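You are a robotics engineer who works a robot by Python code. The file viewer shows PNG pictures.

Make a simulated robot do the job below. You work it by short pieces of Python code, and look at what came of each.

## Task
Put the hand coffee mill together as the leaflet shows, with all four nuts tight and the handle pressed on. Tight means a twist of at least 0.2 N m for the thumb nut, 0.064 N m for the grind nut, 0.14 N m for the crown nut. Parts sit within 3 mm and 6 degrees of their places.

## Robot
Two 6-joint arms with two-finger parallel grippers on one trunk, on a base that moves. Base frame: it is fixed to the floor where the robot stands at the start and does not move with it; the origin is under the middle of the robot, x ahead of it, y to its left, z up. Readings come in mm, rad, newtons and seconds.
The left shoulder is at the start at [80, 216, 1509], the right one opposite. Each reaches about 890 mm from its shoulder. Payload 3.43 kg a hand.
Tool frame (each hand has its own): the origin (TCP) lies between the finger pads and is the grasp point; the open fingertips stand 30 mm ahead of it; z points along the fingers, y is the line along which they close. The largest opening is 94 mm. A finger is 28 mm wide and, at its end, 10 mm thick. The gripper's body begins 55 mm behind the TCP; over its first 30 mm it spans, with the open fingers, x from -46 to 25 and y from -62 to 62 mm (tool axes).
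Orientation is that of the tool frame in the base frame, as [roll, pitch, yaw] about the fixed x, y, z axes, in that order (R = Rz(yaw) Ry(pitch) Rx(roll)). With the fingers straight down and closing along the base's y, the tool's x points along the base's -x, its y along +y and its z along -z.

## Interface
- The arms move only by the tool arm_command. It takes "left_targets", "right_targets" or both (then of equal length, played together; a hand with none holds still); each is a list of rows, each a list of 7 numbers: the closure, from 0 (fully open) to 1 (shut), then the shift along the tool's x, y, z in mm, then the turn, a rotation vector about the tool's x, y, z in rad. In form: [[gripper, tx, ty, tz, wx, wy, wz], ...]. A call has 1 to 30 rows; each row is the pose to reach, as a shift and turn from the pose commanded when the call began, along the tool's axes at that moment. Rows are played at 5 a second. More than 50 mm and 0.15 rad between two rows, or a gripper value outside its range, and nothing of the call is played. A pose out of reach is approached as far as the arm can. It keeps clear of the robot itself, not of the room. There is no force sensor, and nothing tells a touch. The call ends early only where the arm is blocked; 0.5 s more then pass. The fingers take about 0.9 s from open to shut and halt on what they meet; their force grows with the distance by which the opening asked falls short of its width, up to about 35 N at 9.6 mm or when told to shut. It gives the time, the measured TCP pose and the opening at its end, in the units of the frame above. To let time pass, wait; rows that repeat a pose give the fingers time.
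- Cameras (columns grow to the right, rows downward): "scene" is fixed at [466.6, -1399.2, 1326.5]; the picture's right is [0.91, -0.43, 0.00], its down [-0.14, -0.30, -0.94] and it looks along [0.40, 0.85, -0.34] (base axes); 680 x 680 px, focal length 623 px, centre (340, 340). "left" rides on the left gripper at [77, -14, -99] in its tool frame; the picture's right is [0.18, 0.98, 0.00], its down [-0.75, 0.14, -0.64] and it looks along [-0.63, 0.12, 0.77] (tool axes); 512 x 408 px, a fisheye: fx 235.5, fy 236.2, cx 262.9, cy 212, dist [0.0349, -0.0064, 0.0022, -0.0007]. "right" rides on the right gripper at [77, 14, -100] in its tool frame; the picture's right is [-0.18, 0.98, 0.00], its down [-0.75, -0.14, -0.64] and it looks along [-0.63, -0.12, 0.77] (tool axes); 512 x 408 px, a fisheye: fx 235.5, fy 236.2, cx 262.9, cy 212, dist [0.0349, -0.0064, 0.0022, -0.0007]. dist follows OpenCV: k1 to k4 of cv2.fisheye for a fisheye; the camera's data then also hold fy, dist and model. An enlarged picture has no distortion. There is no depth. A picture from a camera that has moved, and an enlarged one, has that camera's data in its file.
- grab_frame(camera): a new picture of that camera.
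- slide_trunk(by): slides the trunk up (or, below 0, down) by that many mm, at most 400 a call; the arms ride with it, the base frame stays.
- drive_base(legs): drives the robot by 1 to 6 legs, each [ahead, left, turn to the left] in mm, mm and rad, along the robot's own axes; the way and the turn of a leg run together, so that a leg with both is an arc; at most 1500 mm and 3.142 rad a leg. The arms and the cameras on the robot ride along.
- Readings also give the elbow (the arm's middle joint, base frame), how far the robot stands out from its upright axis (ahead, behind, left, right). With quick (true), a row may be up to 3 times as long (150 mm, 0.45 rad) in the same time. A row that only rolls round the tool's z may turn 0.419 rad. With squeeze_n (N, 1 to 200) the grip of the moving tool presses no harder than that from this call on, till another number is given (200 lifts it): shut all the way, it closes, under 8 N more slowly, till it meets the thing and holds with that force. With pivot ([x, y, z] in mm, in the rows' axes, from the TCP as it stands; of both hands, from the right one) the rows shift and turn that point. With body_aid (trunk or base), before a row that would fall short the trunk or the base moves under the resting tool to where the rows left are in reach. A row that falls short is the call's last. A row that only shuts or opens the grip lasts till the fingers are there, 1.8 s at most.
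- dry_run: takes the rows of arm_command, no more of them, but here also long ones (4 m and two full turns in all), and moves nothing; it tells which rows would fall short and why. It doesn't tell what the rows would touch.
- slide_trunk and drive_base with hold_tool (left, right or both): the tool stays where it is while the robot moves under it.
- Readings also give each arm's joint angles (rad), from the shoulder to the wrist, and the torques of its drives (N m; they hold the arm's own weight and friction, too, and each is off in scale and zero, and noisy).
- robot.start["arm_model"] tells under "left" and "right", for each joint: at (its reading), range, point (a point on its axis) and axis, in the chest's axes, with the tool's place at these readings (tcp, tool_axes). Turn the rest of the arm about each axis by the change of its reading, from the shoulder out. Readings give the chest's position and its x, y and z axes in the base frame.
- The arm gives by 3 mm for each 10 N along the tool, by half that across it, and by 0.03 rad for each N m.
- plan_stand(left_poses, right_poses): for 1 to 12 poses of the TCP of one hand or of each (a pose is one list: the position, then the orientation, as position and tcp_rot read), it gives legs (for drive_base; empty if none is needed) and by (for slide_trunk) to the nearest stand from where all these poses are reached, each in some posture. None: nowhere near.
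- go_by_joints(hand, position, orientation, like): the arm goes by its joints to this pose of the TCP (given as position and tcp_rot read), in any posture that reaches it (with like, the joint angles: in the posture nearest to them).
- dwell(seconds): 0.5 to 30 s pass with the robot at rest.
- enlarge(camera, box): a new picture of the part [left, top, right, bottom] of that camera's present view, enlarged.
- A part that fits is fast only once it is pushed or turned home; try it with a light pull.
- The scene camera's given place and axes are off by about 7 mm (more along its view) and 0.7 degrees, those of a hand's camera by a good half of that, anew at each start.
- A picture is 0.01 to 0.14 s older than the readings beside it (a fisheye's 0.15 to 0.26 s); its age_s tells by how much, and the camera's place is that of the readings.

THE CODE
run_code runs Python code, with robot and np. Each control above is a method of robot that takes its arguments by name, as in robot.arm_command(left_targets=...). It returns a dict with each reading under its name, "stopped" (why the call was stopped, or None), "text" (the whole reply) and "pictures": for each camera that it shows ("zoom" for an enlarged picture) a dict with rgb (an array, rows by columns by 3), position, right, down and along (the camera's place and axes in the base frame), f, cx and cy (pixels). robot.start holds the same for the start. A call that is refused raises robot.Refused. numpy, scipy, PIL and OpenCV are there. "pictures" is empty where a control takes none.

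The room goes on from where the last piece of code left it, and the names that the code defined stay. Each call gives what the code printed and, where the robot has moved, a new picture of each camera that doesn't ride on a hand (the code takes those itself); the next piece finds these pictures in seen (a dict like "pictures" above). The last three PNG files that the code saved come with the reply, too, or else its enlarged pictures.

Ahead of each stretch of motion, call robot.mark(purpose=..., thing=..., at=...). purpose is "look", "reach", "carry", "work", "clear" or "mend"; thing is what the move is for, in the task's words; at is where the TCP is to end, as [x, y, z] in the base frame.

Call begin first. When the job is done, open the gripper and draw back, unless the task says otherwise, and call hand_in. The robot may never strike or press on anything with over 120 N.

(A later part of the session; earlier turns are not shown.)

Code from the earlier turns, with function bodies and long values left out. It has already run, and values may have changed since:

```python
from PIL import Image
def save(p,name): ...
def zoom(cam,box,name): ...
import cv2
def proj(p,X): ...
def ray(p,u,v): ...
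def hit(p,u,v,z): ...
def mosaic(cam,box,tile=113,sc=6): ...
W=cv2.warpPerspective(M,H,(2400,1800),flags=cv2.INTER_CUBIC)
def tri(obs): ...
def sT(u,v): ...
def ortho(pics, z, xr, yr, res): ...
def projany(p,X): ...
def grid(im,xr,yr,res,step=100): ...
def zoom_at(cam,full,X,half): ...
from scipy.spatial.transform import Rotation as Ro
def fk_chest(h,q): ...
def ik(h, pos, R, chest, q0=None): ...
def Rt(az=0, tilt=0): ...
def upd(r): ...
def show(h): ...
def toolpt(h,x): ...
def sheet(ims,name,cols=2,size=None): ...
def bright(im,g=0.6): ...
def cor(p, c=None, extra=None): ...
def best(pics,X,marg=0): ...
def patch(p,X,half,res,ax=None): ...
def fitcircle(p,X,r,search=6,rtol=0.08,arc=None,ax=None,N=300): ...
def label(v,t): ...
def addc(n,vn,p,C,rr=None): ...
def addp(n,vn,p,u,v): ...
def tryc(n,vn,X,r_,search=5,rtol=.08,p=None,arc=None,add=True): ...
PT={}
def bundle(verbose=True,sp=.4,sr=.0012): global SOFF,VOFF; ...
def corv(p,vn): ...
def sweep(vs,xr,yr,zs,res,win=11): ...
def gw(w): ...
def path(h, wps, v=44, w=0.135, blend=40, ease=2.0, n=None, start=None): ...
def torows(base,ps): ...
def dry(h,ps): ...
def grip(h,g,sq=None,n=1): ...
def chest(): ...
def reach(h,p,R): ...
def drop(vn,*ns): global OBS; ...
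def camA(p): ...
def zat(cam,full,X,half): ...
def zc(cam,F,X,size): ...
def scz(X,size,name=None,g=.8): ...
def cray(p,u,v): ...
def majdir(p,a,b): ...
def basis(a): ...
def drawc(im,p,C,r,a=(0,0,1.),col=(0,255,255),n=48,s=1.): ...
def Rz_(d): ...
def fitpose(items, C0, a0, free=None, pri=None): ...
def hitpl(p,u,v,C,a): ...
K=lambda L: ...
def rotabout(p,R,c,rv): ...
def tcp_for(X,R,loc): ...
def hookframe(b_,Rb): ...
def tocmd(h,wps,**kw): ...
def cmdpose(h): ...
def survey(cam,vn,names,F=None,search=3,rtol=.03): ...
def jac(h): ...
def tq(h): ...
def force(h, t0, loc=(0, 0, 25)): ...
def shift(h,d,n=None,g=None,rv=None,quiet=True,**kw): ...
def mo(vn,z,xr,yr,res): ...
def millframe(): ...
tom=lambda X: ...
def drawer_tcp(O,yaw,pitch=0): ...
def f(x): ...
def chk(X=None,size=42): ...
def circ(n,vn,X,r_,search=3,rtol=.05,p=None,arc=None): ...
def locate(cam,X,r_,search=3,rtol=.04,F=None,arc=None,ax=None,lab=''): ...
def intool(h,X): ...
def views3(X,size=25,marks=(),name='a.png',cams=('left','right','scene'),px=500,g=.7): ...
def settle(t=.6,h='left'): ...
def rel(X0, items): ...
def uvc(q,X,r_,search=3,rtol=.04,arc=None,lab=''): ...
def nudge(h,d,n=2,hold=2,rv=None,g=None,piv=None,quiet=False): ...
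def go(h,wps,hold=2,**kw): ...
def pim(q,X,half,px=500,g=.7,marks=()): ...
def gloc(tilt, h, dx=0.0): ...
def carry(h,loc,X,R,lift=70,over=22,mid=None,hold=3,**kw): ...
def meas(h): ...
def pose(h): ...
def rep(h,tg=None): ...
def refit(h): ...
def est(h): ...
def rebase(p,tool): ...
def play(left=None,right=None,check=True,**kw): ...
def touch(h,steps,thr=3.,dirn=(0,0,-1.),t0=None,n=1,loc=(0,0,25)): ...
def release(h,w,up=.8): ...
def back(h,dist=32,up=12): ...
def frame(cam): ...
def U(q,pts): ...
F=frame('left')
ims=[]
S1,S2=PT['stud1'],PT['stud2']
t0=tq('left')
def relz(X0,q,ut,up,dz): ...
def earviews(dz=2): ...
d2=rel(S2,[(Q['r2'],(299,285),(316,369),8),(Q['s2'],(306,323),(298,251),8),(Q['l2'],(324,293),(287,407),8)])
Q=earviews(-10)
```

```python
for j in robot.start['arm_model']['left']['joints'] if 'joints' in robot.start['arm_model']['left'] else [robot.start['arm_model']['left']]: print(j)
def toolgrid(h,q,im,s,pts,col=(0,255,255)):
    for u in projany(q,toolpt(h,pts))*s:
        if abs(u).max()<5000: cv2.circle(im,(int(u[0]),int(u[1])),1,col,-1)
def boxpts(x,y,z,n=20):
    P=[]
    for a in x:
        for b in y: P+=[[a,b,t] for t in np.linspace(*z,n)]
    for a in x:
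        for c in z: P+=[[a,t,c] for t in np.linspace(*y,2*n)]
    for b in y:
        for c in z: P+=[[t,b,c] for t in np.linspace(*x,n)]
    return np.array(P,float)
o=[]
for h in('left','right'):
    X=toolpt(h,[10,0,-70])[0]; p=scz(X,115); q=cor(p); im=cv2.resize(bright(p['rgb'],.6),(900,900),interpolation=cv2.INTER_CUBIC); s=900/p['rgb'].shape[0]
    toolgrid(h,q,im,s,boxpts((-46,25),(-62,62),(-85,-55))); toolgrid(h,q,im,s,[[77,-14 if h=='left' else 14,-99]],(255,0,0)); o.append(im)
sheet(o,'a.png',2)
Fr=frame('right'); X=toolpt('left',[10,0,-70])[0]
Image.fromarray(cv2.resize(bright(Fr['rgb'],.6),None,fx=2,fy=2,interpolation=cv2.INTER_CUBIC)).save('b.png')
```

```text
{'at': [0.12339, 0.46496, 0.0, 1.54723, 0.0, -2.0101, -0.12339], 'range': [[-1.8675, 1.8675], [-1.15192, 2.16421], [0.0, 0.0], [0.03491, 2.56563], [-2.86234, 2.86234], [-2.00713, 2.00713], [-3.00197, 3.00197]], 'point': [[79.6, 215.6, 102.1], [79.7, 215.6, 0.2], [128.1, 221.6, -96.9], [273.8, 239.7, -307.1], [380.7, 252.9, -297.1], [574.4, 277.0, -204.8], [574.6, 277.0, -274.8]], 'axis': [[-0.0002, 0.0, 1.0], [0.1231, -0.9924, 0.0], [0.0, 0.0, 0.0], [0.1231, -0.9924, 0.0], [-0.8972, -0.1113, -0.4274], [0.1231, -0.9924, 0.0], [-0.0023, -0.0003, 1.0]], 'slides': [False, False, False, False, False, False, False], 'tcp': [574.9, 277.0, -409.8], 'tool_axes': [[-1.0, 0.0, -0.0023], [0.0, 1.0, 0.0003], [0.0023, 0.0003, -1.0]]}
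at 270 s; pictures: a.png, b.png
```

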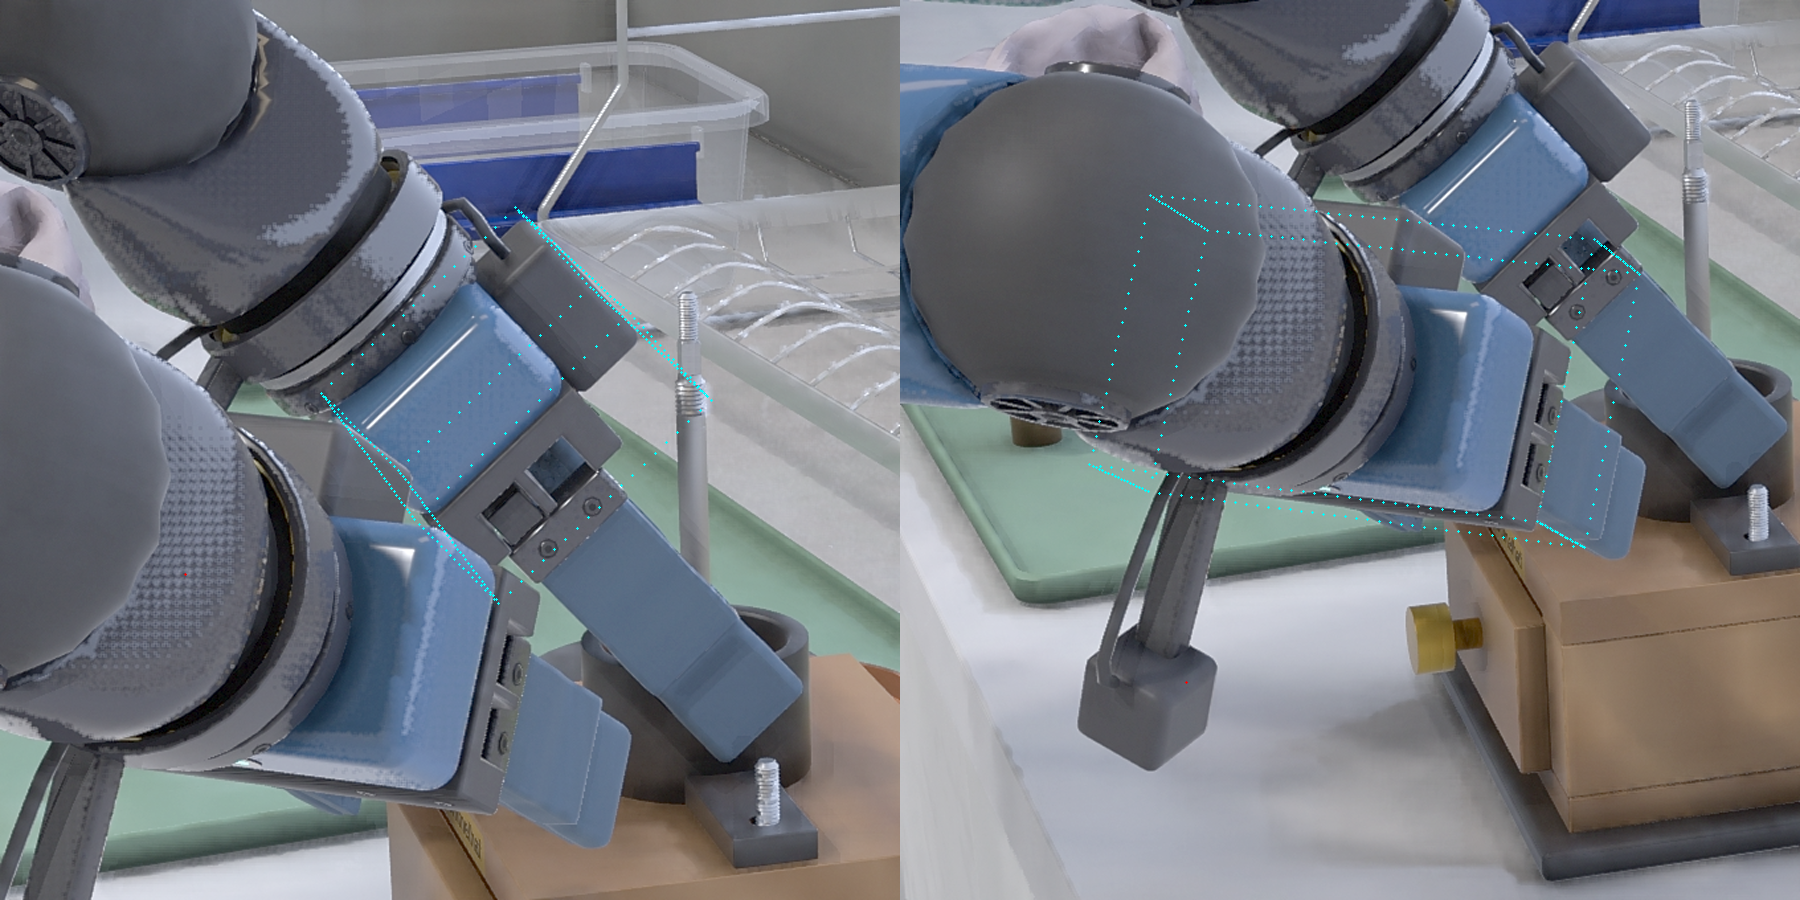

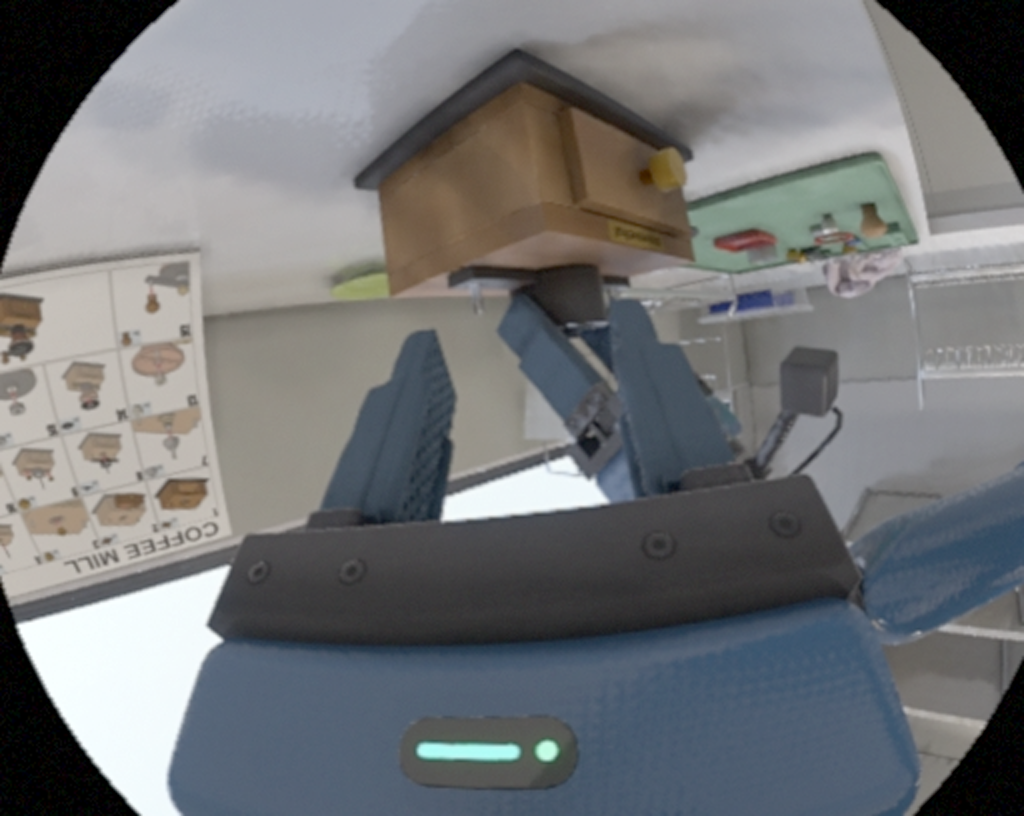

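```python
q=cor(Fr); p,R=pose('right')
def onx(q,u,v,x,h='right'):
    p,R=pose(h); return intool(h,hitpl(q,u,v,p+R[:,0]*x,R[:,0]))
for u,v,x in[(246,535,22),(810,476,22),(210,625,22),(862,580,22),(170,790,24),(918,770,24),(210,650,24),(850,600,24),(415,332,14),(625,298,14),(372,392,14),(680,345,14),(310,515,14),(750,468,14),(325,510,14),(730,460,14)]:
    print((u,v),onx(q,u/2,v/2,x))
X=toolpt('left',[77,-14,-99])[0]; p=zc('right',Fr,X,45); q=cor(p); im=cv2.resize(bright(p['rgb'],.6),(700,700),interpolation=cv2.INTER_CUBIC); s=700/p['rgb'].shape[0]
toolgrid('left',q,im,s,[[77,-14,-99]],(255,0,0)); toolgrid('left',q,im,s,[[x,y,z] for x in np.arange(50,111,5) for y in[-14] for z in(-90,-80)],(0,255,255))
X=toolpt('right',[77,14,-100])[0]; p=scz(X,45); q=cor(p); im2=cv2.resize(bright(p['rgb'],.6),(700,700),interpolation=cv2.INTER_CUBIC); s=700/p['rgb'].shape[0]
toolgrid('right',q,im2,s,[[77,14,-100]],(255,0,0)); toolgrid('right',q,im2,s,[[x,y,z] for x in np.arange(50,111,5) for y in[14] for z in(-100,-90,-80)],(0,255,255))
sheet([im,im2],'a.png',2)
```

```text
(246, 535) [ 22.   -43.14 -51.48]
(810, 476) [ 22.    44.17 -52.24]
(210, 625) [ 22.   -40.72 -66.95]
(862, 580) [ 22.    42.74 -68.55]
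(170, 790) [ 24.   -32.9  -86.06]
(918, 770) [ 24.    37.22 -86.97]
(210, 650) [ 24.   -36.74 -71.58]
(850, 600) [ 24.    39.34 -71.85]
(415, 332) [ 14.   -32.49  28.02]
(625, 298) [14.   30.41 28.39]
(372, 392) [ 14.   -38.12  -1.63]
(680, 345) [14.   38.87 -0.66]
(310, 515) [ 14.   -39.78 -41.27]
(750, 468) [ 14.    40.49 -42.12]
(325, 510) [ 14.   -37.03 -40.43]
(730, 460) [ 14.    37.97 -39.74]
at 270 s; pictures: a.png
```

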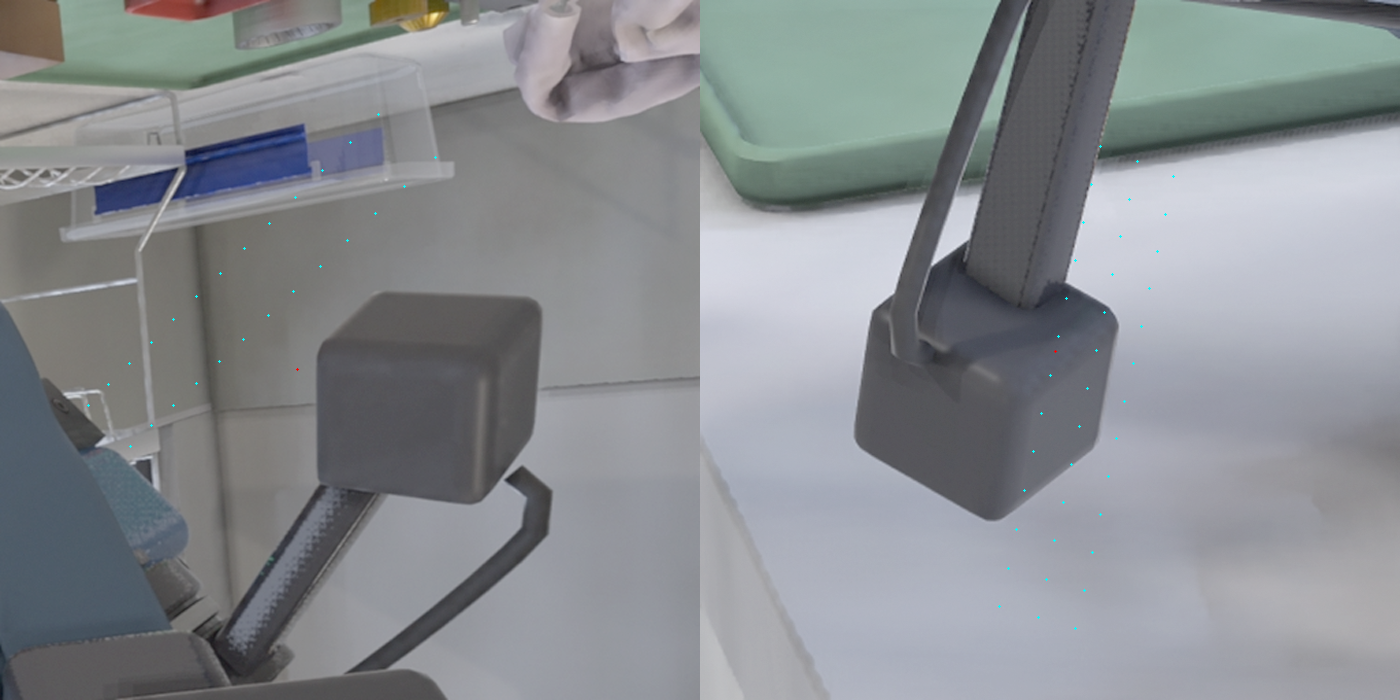

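```python
robot.mark(purpose='clear',thing='black housing',at=back('left').round().tolist())
release('left',72,up=1.)
RG=Rt(180,0); NA=PT['nutA']
hov=np.array([NA[0],NA[1],892+42])
for X,az in[(hov,180),(S1+[0,0,40],125),(S1+[0,0,22],0),(S2+[0,0,45],115),(S2+[0,0,22],0)]: print(reach('left',X,Rt(az,0)))
b=back('left',34,30); p,R=pose('left')
robot.mark(purpose='reach',thing='thumb nut',at=hov.round().tolist())
go('left',[(b,R,gw(72)),(b+[-8,80,35],Rt(8,36),gw(66)),([830,-90,1030],Rt(80,16),gw(50)),(hov+[-5,-50,45],Rt(160,2),gw(42)),(hov,RG,gw(42))],hold=3,w=.145)
F=frame('left'); ims=[]
C1=locate('left',NA,12.7,F=F,rtol=.06)
p=zc('left',F,NA-[0,0,8],26); NUT0=cor(p)
ims.append(cv2.resize(bright(p['rgb'],.7),(700,700),interpolation=cv2.INTER_CUBIC)); ims.append(bright(F['rgb'],.7))
sheet(ims,'a.png',3)
V=views3(np.array([848.7,-397.6,960]),90,[],cams=('right','scene'),name='b.png',px=600)
```

```text
(array([ 0.35,  0.92,  0.  ,  0.03, -0.36, -1.03, -3.  ]), 91.7)
(array([-0.56,  0.49,  0.  ,  1.19,  0.  , -1.68,  2.75]), 0.0)
(array([-0.56,  0.5 ,  0.  ,  1.13,  0.  , -1.62,  0.56]), 0.0)
(array([-0.76,  0.77,  0.  ,  0.71,  0.  , -1.48,  2.77]), 0.0)
(array([-0.76,  0.81,  0.  ,  0.56,  0.  , -1.37,  0.77]), 0.0)
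Traceback (most recent call last):
  File "code134", line 8, in <module>
    go('left',[(b,R,gw(72)),(b+[-8,80,35],Rt(8,36),gw(66)),([830,-90,1030],Rt(80,16),gw(50)),(hov+[-5,-50,45],Rt(160,2),gw(42)),(hov,RG,gw(42))],hold=3,w=.145)
    ~~^^^^^^^^^^^^^^^^^^^^^^^^^^^^^^^^^^^^^^^^^^^^^^^^^^^^^^^^^^^^^^^^^^^^^^^^^^^^^^^^^^^^^^^^^^^^^^^^^^^^^^^^^^^^^^^^^^^^^^^^^^^^^^^^^^^^^^^^^^^^^^^^^^^^^^^^^
  File "code91", line 4, in go
    ps=path(h,wps,**kw); return play(**{h:ps+[ps[-1]]*hold},**pk)
                                ~~~~^^^^^^^^^^^^^^^^^^^^^^^^^^^^^
  File "code102", line 34, in play
    if 'every row' not in r['text']: raise RuntimeError(r['text'])
                                     ^^^^^^^^^^^^^^^^^^^^^^^^^^^^^
RuntimeError: left hand would fall short: row 26, 27, 28, 29, 30 (row 26: joint 6 at its end (1 is at the shoulder); short by 4.0 mm and 0.82 rad; another posture of the arm reaches the last pose; with body_aid the robot looks for a place from which the rows are in reach)
at 272 s; pictures: scene
```

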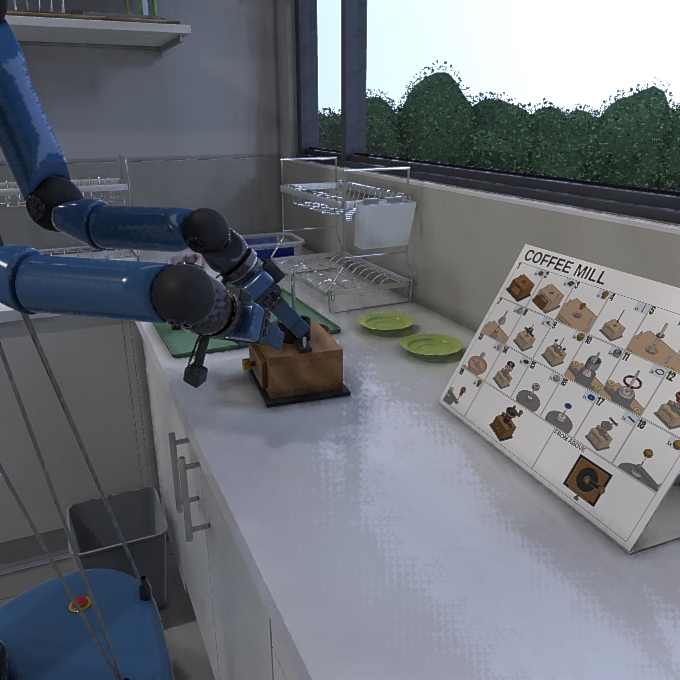

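```python
def torows(base,ps):
    p0,R0=base; out=[]; prev=np.zeros(3)
    for p,R,g in ps:
        v=Ro.from_matrix(R0.T@R).as_rotvec(); a=np.linalg.norm(v)
        if a>1e-6: v=min((v*(1+k*2*np.pi/a) for k in(0,-1,1)),key=lambda x:np.linalg.norm(x-prev))
        prev=v; out.append([float(np.clip(g,0,1)),*map(float,R0.T@(p-p0)),*map(float,v)])
    return out
go('left',[(b,R,gw(72)),(b+[-8,80,35],Rt(8,36),gw(66)),([830,-90,1030],Rt(80,16),gw(50)),(hov+[-5,-50,45],Rt(160,2),gw(42)),(hov,RG,gw(42))],hold=3,w=.145)
F=frame('left'); ims=[]
C1=locate('left',NA,12.7,F=F,rtol=.06)
p=zc('left',F,NA-[0,0,8],26); NUT0=cor(p)
ims.append(cv2.resize(bright(p['rgb'],.7),(700,700),interpolation=cv2.INTER_CUBIC)); ims.append(bright(F['rgb'],.7))
sheet(ims,'a.png',3)
V=views3(np.array([848.7,-397.6,960]),90,[],cams=('right','scene'),name='b.png',px=600)
```

```text
t=279.3 left cmd [875.64 197.66 934.  ] w 42.7 meas-cmd [-2.24  1.34 -0.1 ] rot [-1.59  3.   -3.  ] q [ 0.5   0.53  0.92  0.   -1.45  2.64] tq [ 0.37 15.85  7.64 -0.09 -0.03  0.01]
at 280 s; pictures: scene, b.png
```

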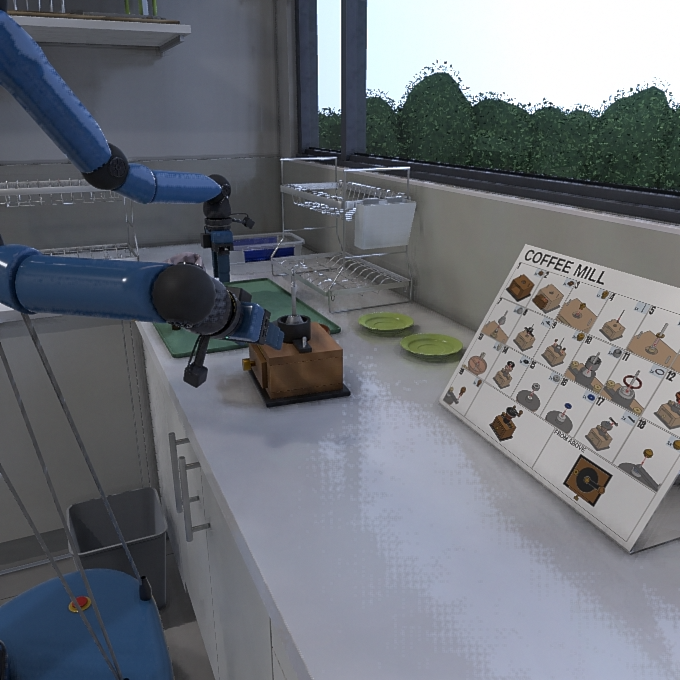

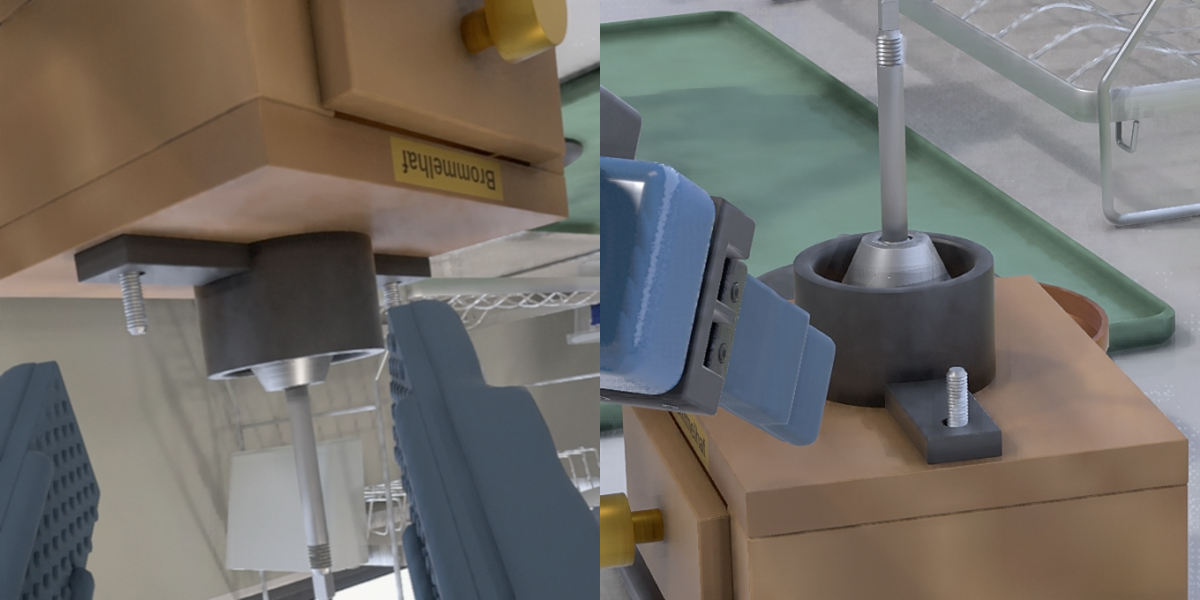

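```python
sheet(ims[:2],'c.png',2); Image.fromarray(cv2.resize(bright(F['rgb'],.7),None,fx=2,fy=2,interpolation=cv2.INTER_CUBIC)).save('d.png'); Image.fromarray(cv2.resize(W[400:800,1200:2400],None,fx=1.3,fy=1.3)).save('e.png')
```

```text
at 280 s; pictures: c.png, d.png, e.png
```

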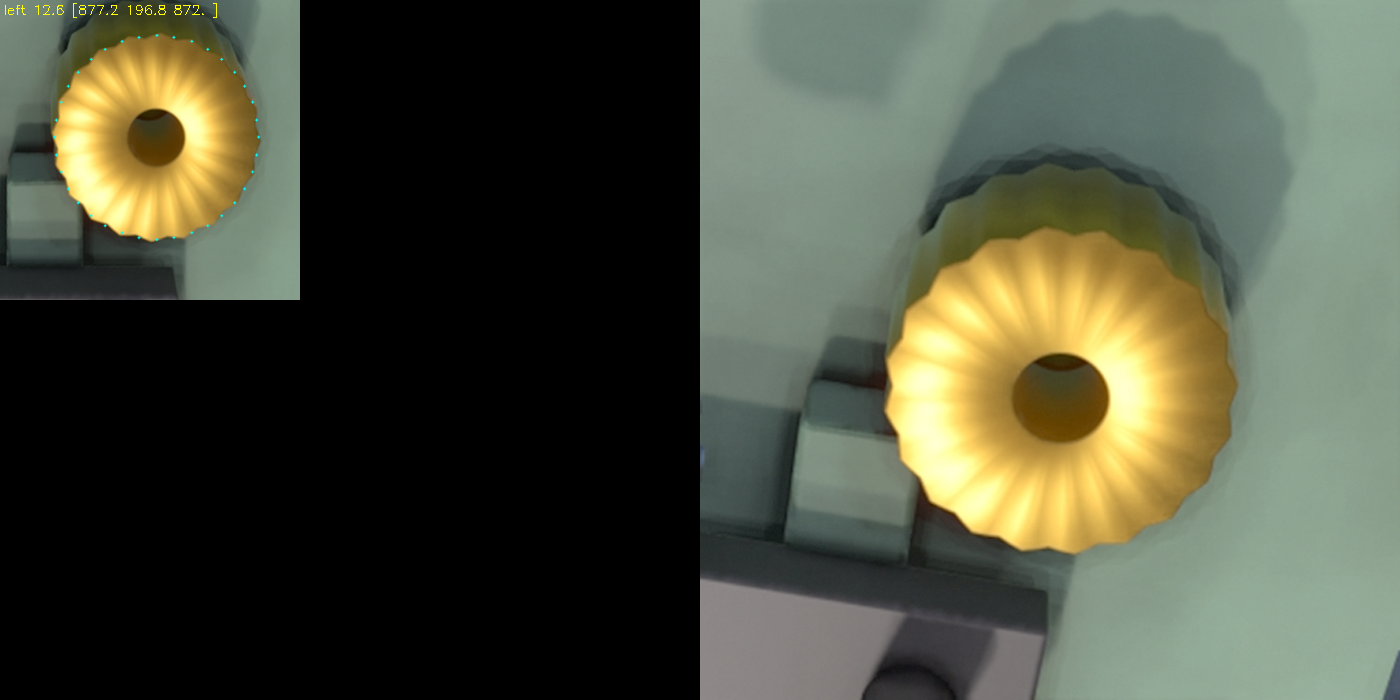

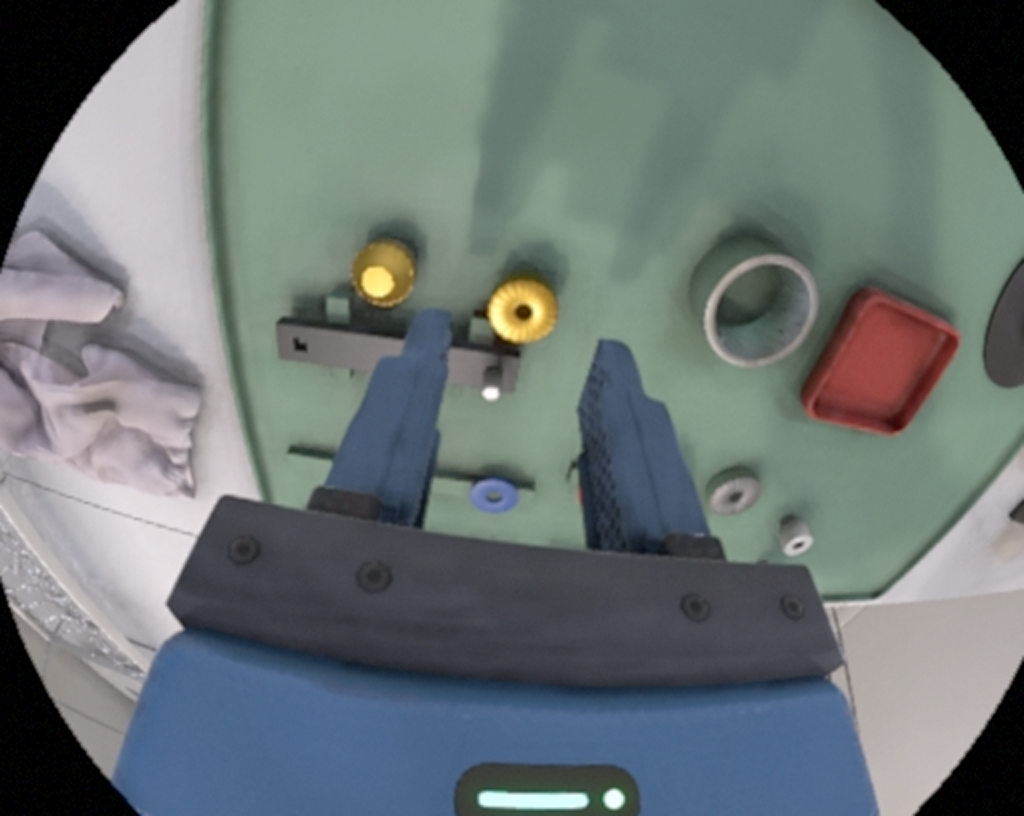

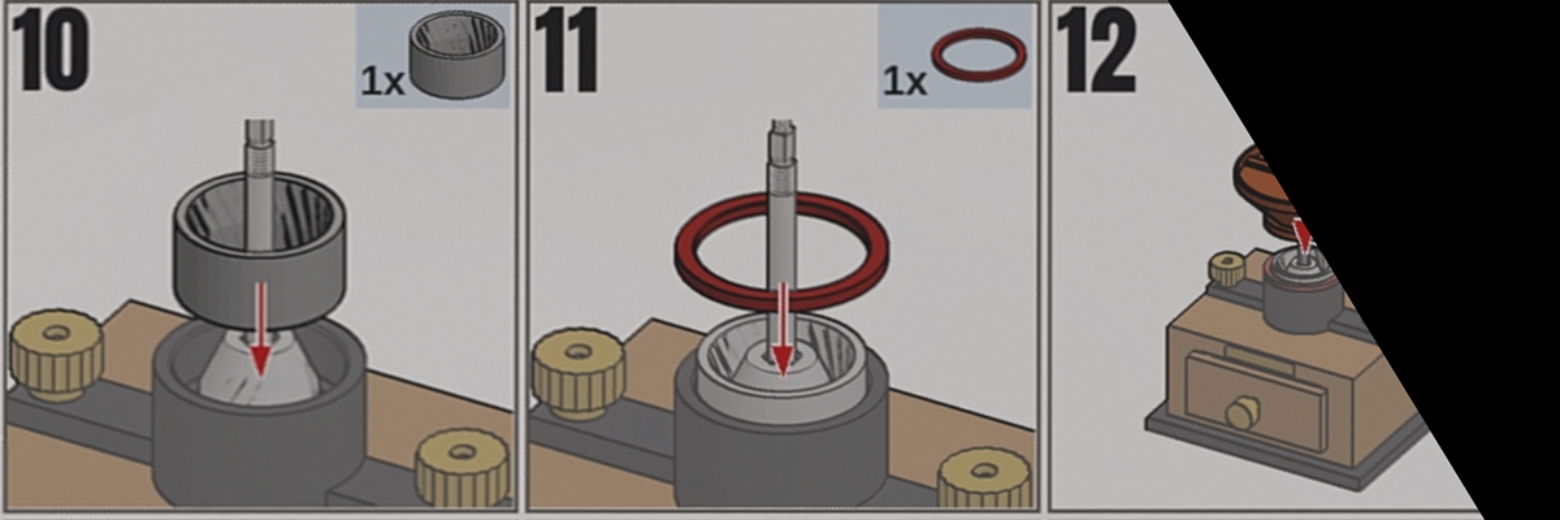

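```python
s=700/NUT0['rgb'].shape[0]
print(hit(NUT0,112/s,380/s,853.7),hit(NUT0,100/s,428/s,862),hit(NUT0,100/s,428/s,864),hit(NUT0,345/s,632/s,868))
tg=np.array([876.8,197.1,893.]); robot.mark(purpose='reach',thing='thumb nut',at=tg.round().tolist())
t0=tq('left')
go('left',[(tg,RG,gw(36))],v=22,hold=3); print(force('left',t0))
F=frame('left'); ims=[]
C1=locate('left',NA,12.7,F=F,rtol=.06); C2=locate('left',NA,3.5,F=F,rtol=.1)
p=zc('left',F,NA-[0,0,8],26); NUT0=cor(p)
ims.append(cv2.resize(bright(p['rgb'],.7),(700,700),interpolation=cv2.INTER_CUBIC))
sheet(ims,'c.png',3); print(intool('left',C1),intool('left',C2))
```

```text
[866.19 215.39 853.7 ] [866.08 215.59 862.  ] [867.12 215.53 864.  ] [855.17 194.01 868.  ]
t=281.3 left cmd [876.8 197.1 893. ] w 35.8 meas-cmd [-1.7 -0.7  0.8] rot [-0.59  0.   -5.  ] q [ 0.5   0.59  0.68  0.   -1.27  2.64] tq [ 0.52 15.83  7.6  -0.05 -0.02 -0.03]
[-0.05 -0.    0.12]
[ 2.05 -0.76 20.97] [ 1.98 -0.74 20.97]
at 282 s; pictures: scene
```

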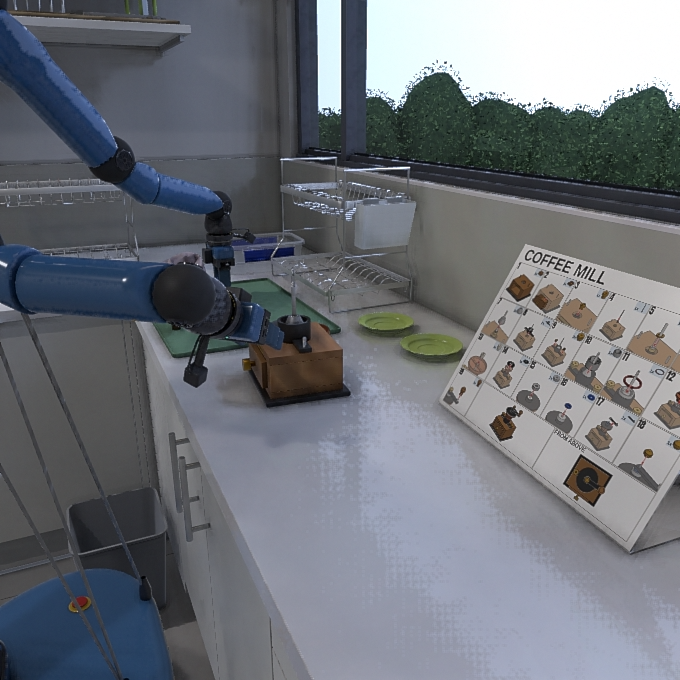

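```python
sheet([ims[2],np.vstack(ims[:2])],'c.png',2)
shift('left',[1.3,.4,0],n=1)
grip('left',1.,sq=15)
settle(.5)
def nutintool(h='left',X=None,r_=12.7,rh=3.5,name='a.png'):
    global ims
    F=frame(h); ims=[]; X=toolpt(h,[0,0,21])[0] if X is None else X
    C1=locate(h,X,r_,F=F,rtol=.06); C2=locate(h,X,rh,F=F,rtol=.1)
    p=zc(h,F,X-[0,0,8],26); sheet([cv2.resize(bright(p['rgb'],.7),(600,600),interpolation=cv2.INTER_CUBIC),np.vstack(ims)],name,2)
    print(intool(h,C1),intool(h,C2)); return cor(p)
NUT1=nutintool()
```

```text
t=284.1 left cmd [878.1 197.5 893. ] w 23.6 meas-cmd [-1.9  1.   1.2] rot [-0.59  1.   -5.  ] q [ 0.5   0.61  0.65  0.   -1.26  2.64] tq [ 0.02 16.58  7.04 -0.17  0.16  0.02]
t=284.9 left cmd [878.1 197.5 893. ] w 23.5 meas-cmd [-1.9  1.   1.2] rot [-0.59  1.   -5.  ] q [ 0.5   0.61  0.65  0.   -1.26  2.64] tq [ 0.48 16.45  7.31 -0.08  0.09  0.01]
[-0.19 -0.52 21.  ] [-0.21 -0.51 21.  ]
at 288 s; pictures: scene, c.png, a.png
```

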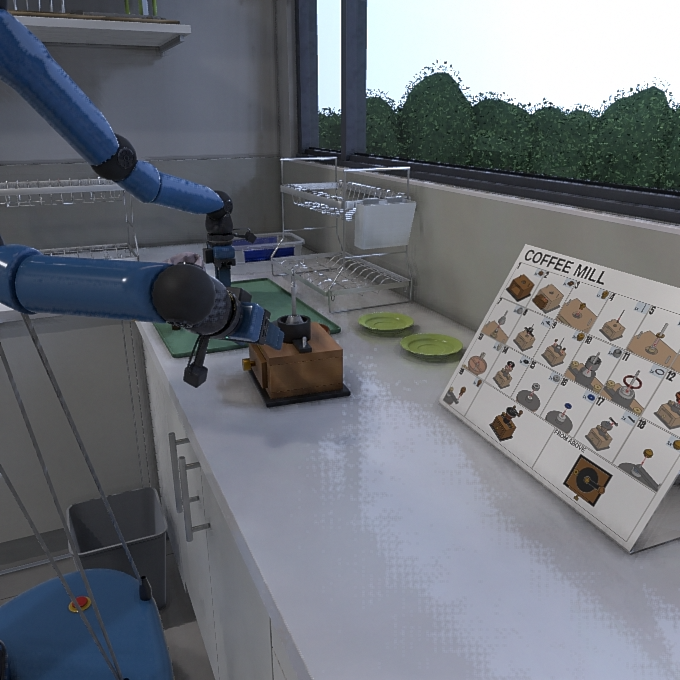

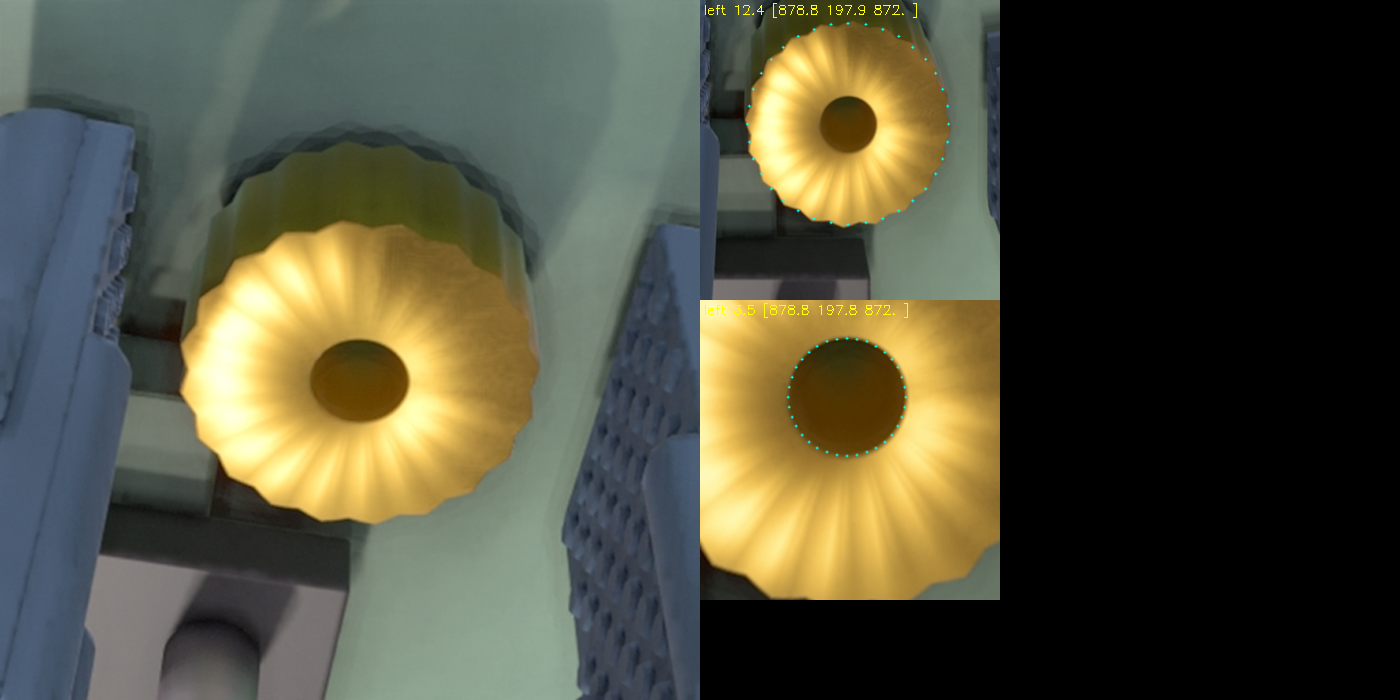

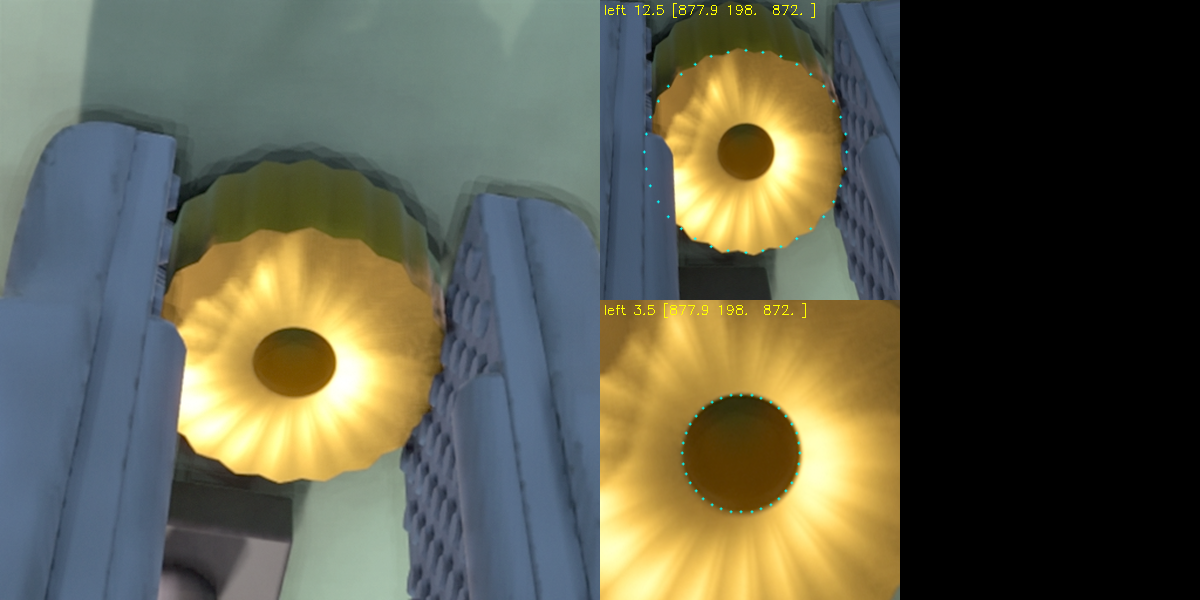

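```python
p,R=pose('left'); RP=Rt(131,0)
tg=np.array([856.6,-333.0,960+40+9.])
robot.mark(purpose='carry',thing='thumb nut',at=tg.round().tolist())
go('left',[(p+[0,0,60],R),([862,-90,1015],Rt(152,0)),(tg+[0,25,22],Rt(133,0)),(tg+[0,0,12],RP),(tg,RP)],blend=35,hold=3)
V=views3(S1+[0,0,4],30,[(S1,3),(S1-[0,0,16],3)],px=600)
```

```text
t=292.2 left cmd [ 856.6 -333.  1009. ] w 23.5 meas-cmd [-0.8 -1.   0.2] rot [ 1.51 -4.78  1.22] q [-0.56  0.5   1.21 -0.   -1.7   2.85] tq [ 0.6  16.02  8.28 -0.09 -0.05 -0.02]
at 293 s; pictures: scene, a.png
```

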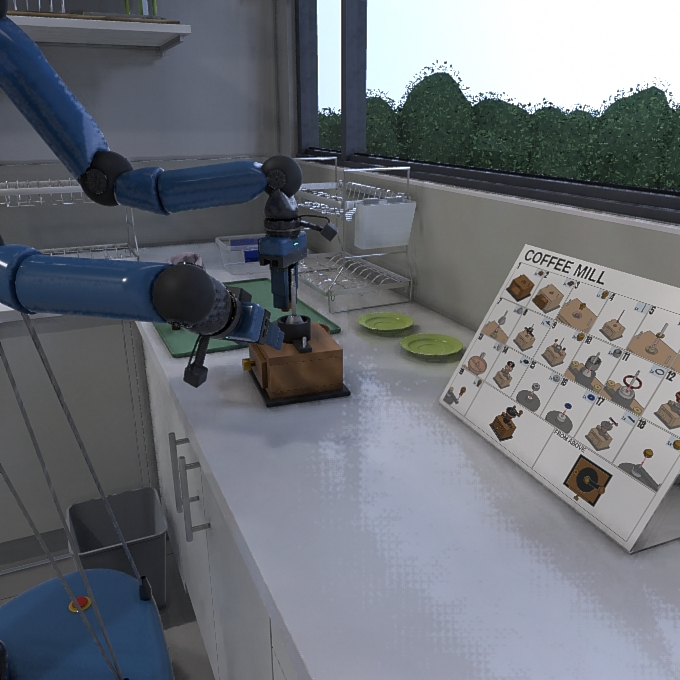

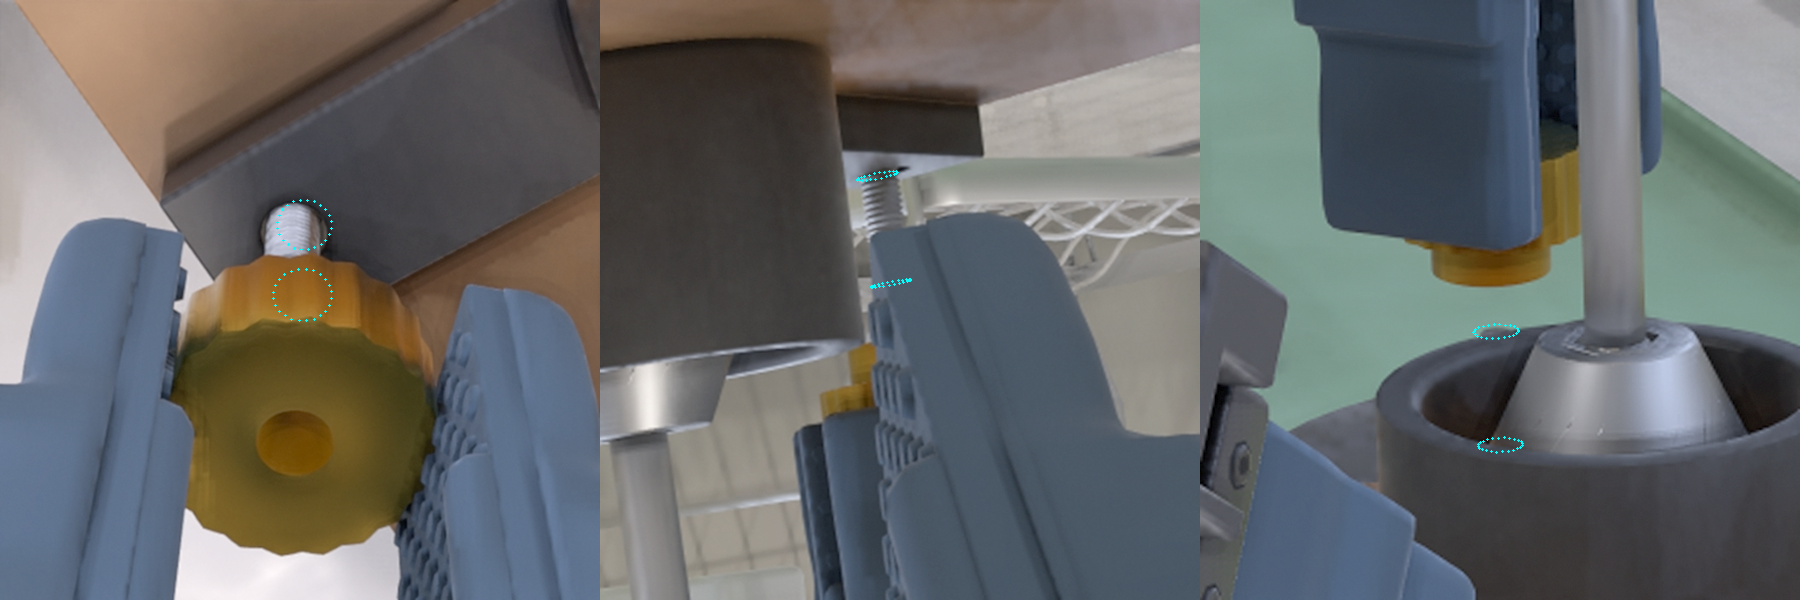

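```python
d_=rel(S1-[0,0,16],[(V['left'],(294,229),(295,442),18.3),(V['scene'],(300,444),(291.5,270),0)])
d_=rel(S1-[0,0,16],[(V['left'],(294,229),(295,442),18.3),(V['scene'],(300,444),(291.5,270),0),(V['right'],(283,174),(303,343),0)])
for c in V: print(c,V[c]['right'])
```

```text
offset [-0.38 -0.75 24.61] res [0.22, 0.22]
offset [-0.38 -0.84 24.92] res [0.35, 0.25, 0.34]
left [-0.61 -0.79 -0.  ]
right [-0.63  0.76  0.15]
scene [ 0.9  -0.43 -0.01]
at 293 s; pictures: none, as the robot has not moved
```

```python
t0=tq('left')
shift('left',[.3,.7,-7.5],n=2)
hitq=touch('left',[2.5,2,2,2],thr=3,t0=t0)
V=views3(S1+[0,0,4],30,[(S1,3),(S1-[0,0,16],3)],px=600)
```

```text
step 2.5 cmd [ 856.9 -332.3  999. ] dev [ 0.8 -0.3  0.5] F [-1.03  0.54  1.94]
  step 2 cmd [ 856.9 -332.3  997. ] dev [-0.3 -0.7 -0.1] F [-0.13 -1.56  1.16]
  step 2 cmd [ 856.9 -332.3  995. ] dev [ 0.5 -0.3  1. ] F [-1.87 -2.33  1.45]
  step 2 cmd [ 856.9 -332.3  993. ] dev [-0.1  0.9  0.5] F [-2.45 -2.25  1.54]
at 297 s; pictures: scene, a.png
```

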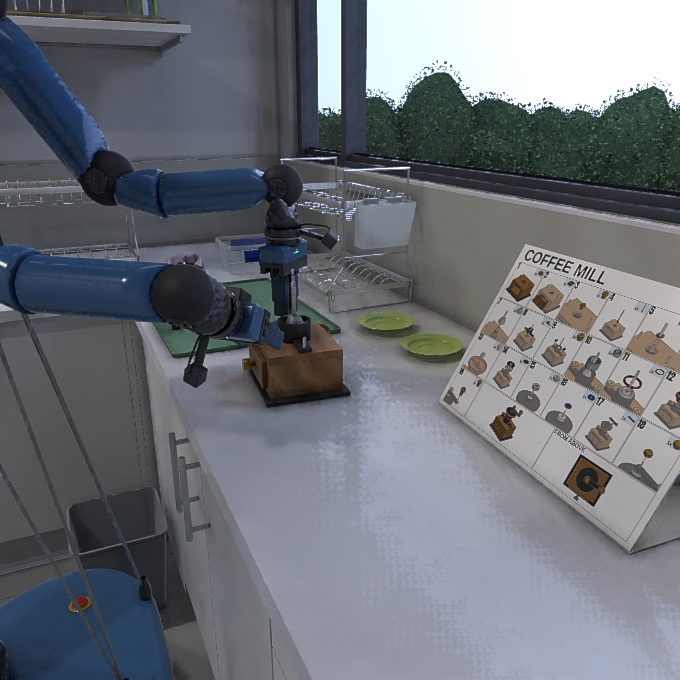

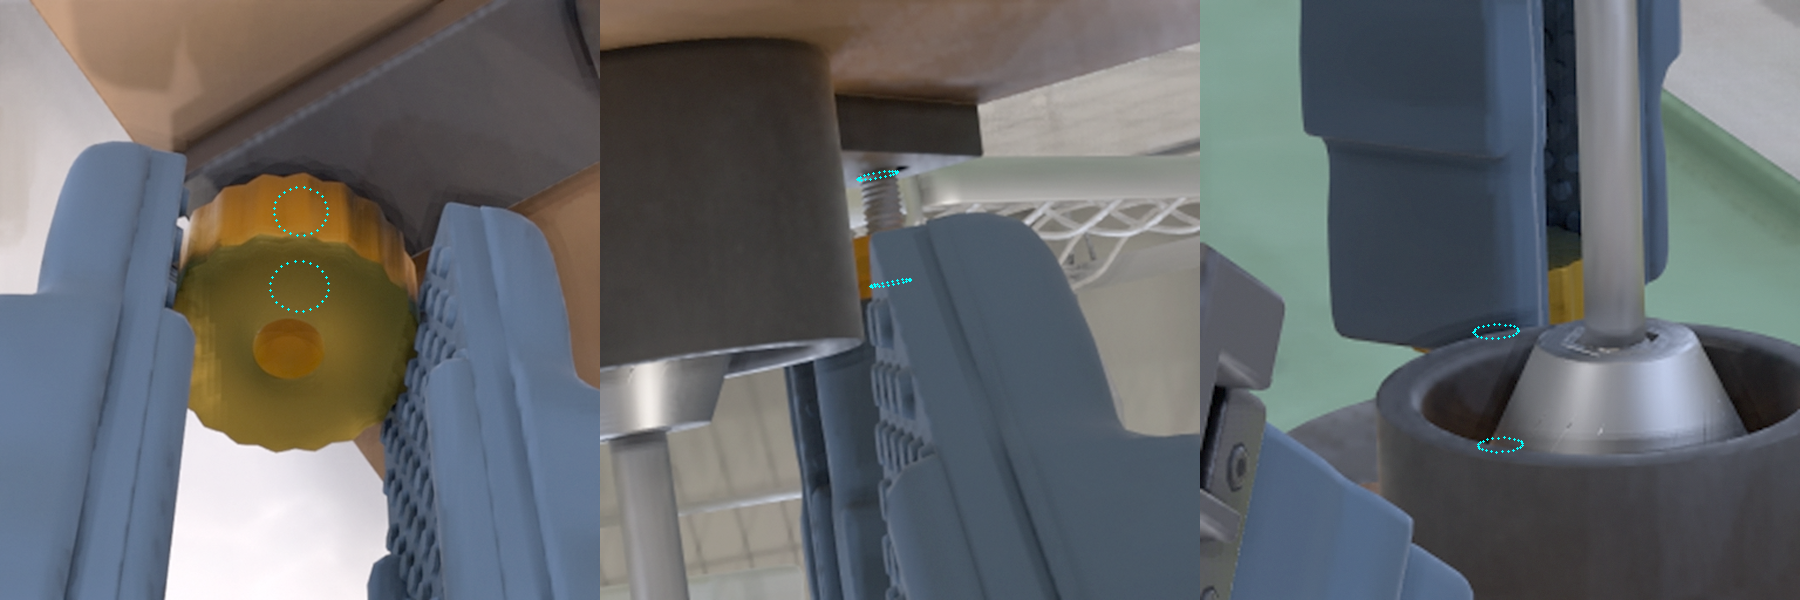

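```python
shift('left',[-.5,-.4,-1.5],n=1); print(force('left',t0))
hitq=touch('left',[1.5,1.5,1.5,1.5],thr=3.5,t0=t0)
def stud1view(name='a.png'):
    Fr=frame('right'); p=zc('right',Fr,S1-[0,0,8],16); a=cv2.resize(bright(p['rgb'],.6),(600,600),interpolation=cv2.INTER_CUBIC)
    Fl=frame('left'); p=zc('left',Fl,toolpt('left',[0,0,28])[0],26); b=cv2.resize(bright(p['rgb'],.7),(600,600),interpolation=cv2.INTER_CUBIC)
    return [a,b]
sheet(stud1view(),'a.png',2)
```

```text
[-1.27 -0.69  0.43]
  step 1.5 cmd [ 856.4 -332.7  990. ] dev [ 1.8 -0.4  0.3] F [-0.54 -2.25  1.94]
  step 1.5 cmd [ 856.4 -332.7  988.5] dev [-0.2 -0.7 -0.7] F [-1.15 -3.16  0.48]
  step 1.5 cmd [ 856.4 -332.7  987. ] dev [-0.2 -0.7  0.8] F [ 0.14 -2.89  3.39]
  step 1.5 cmd [ 856.4 -332.7  985.5] dev [-0.2 -0.7  2.3] F [-0.98 -1.89  4.81]
at 301 s; pictures: scene, a.png
```

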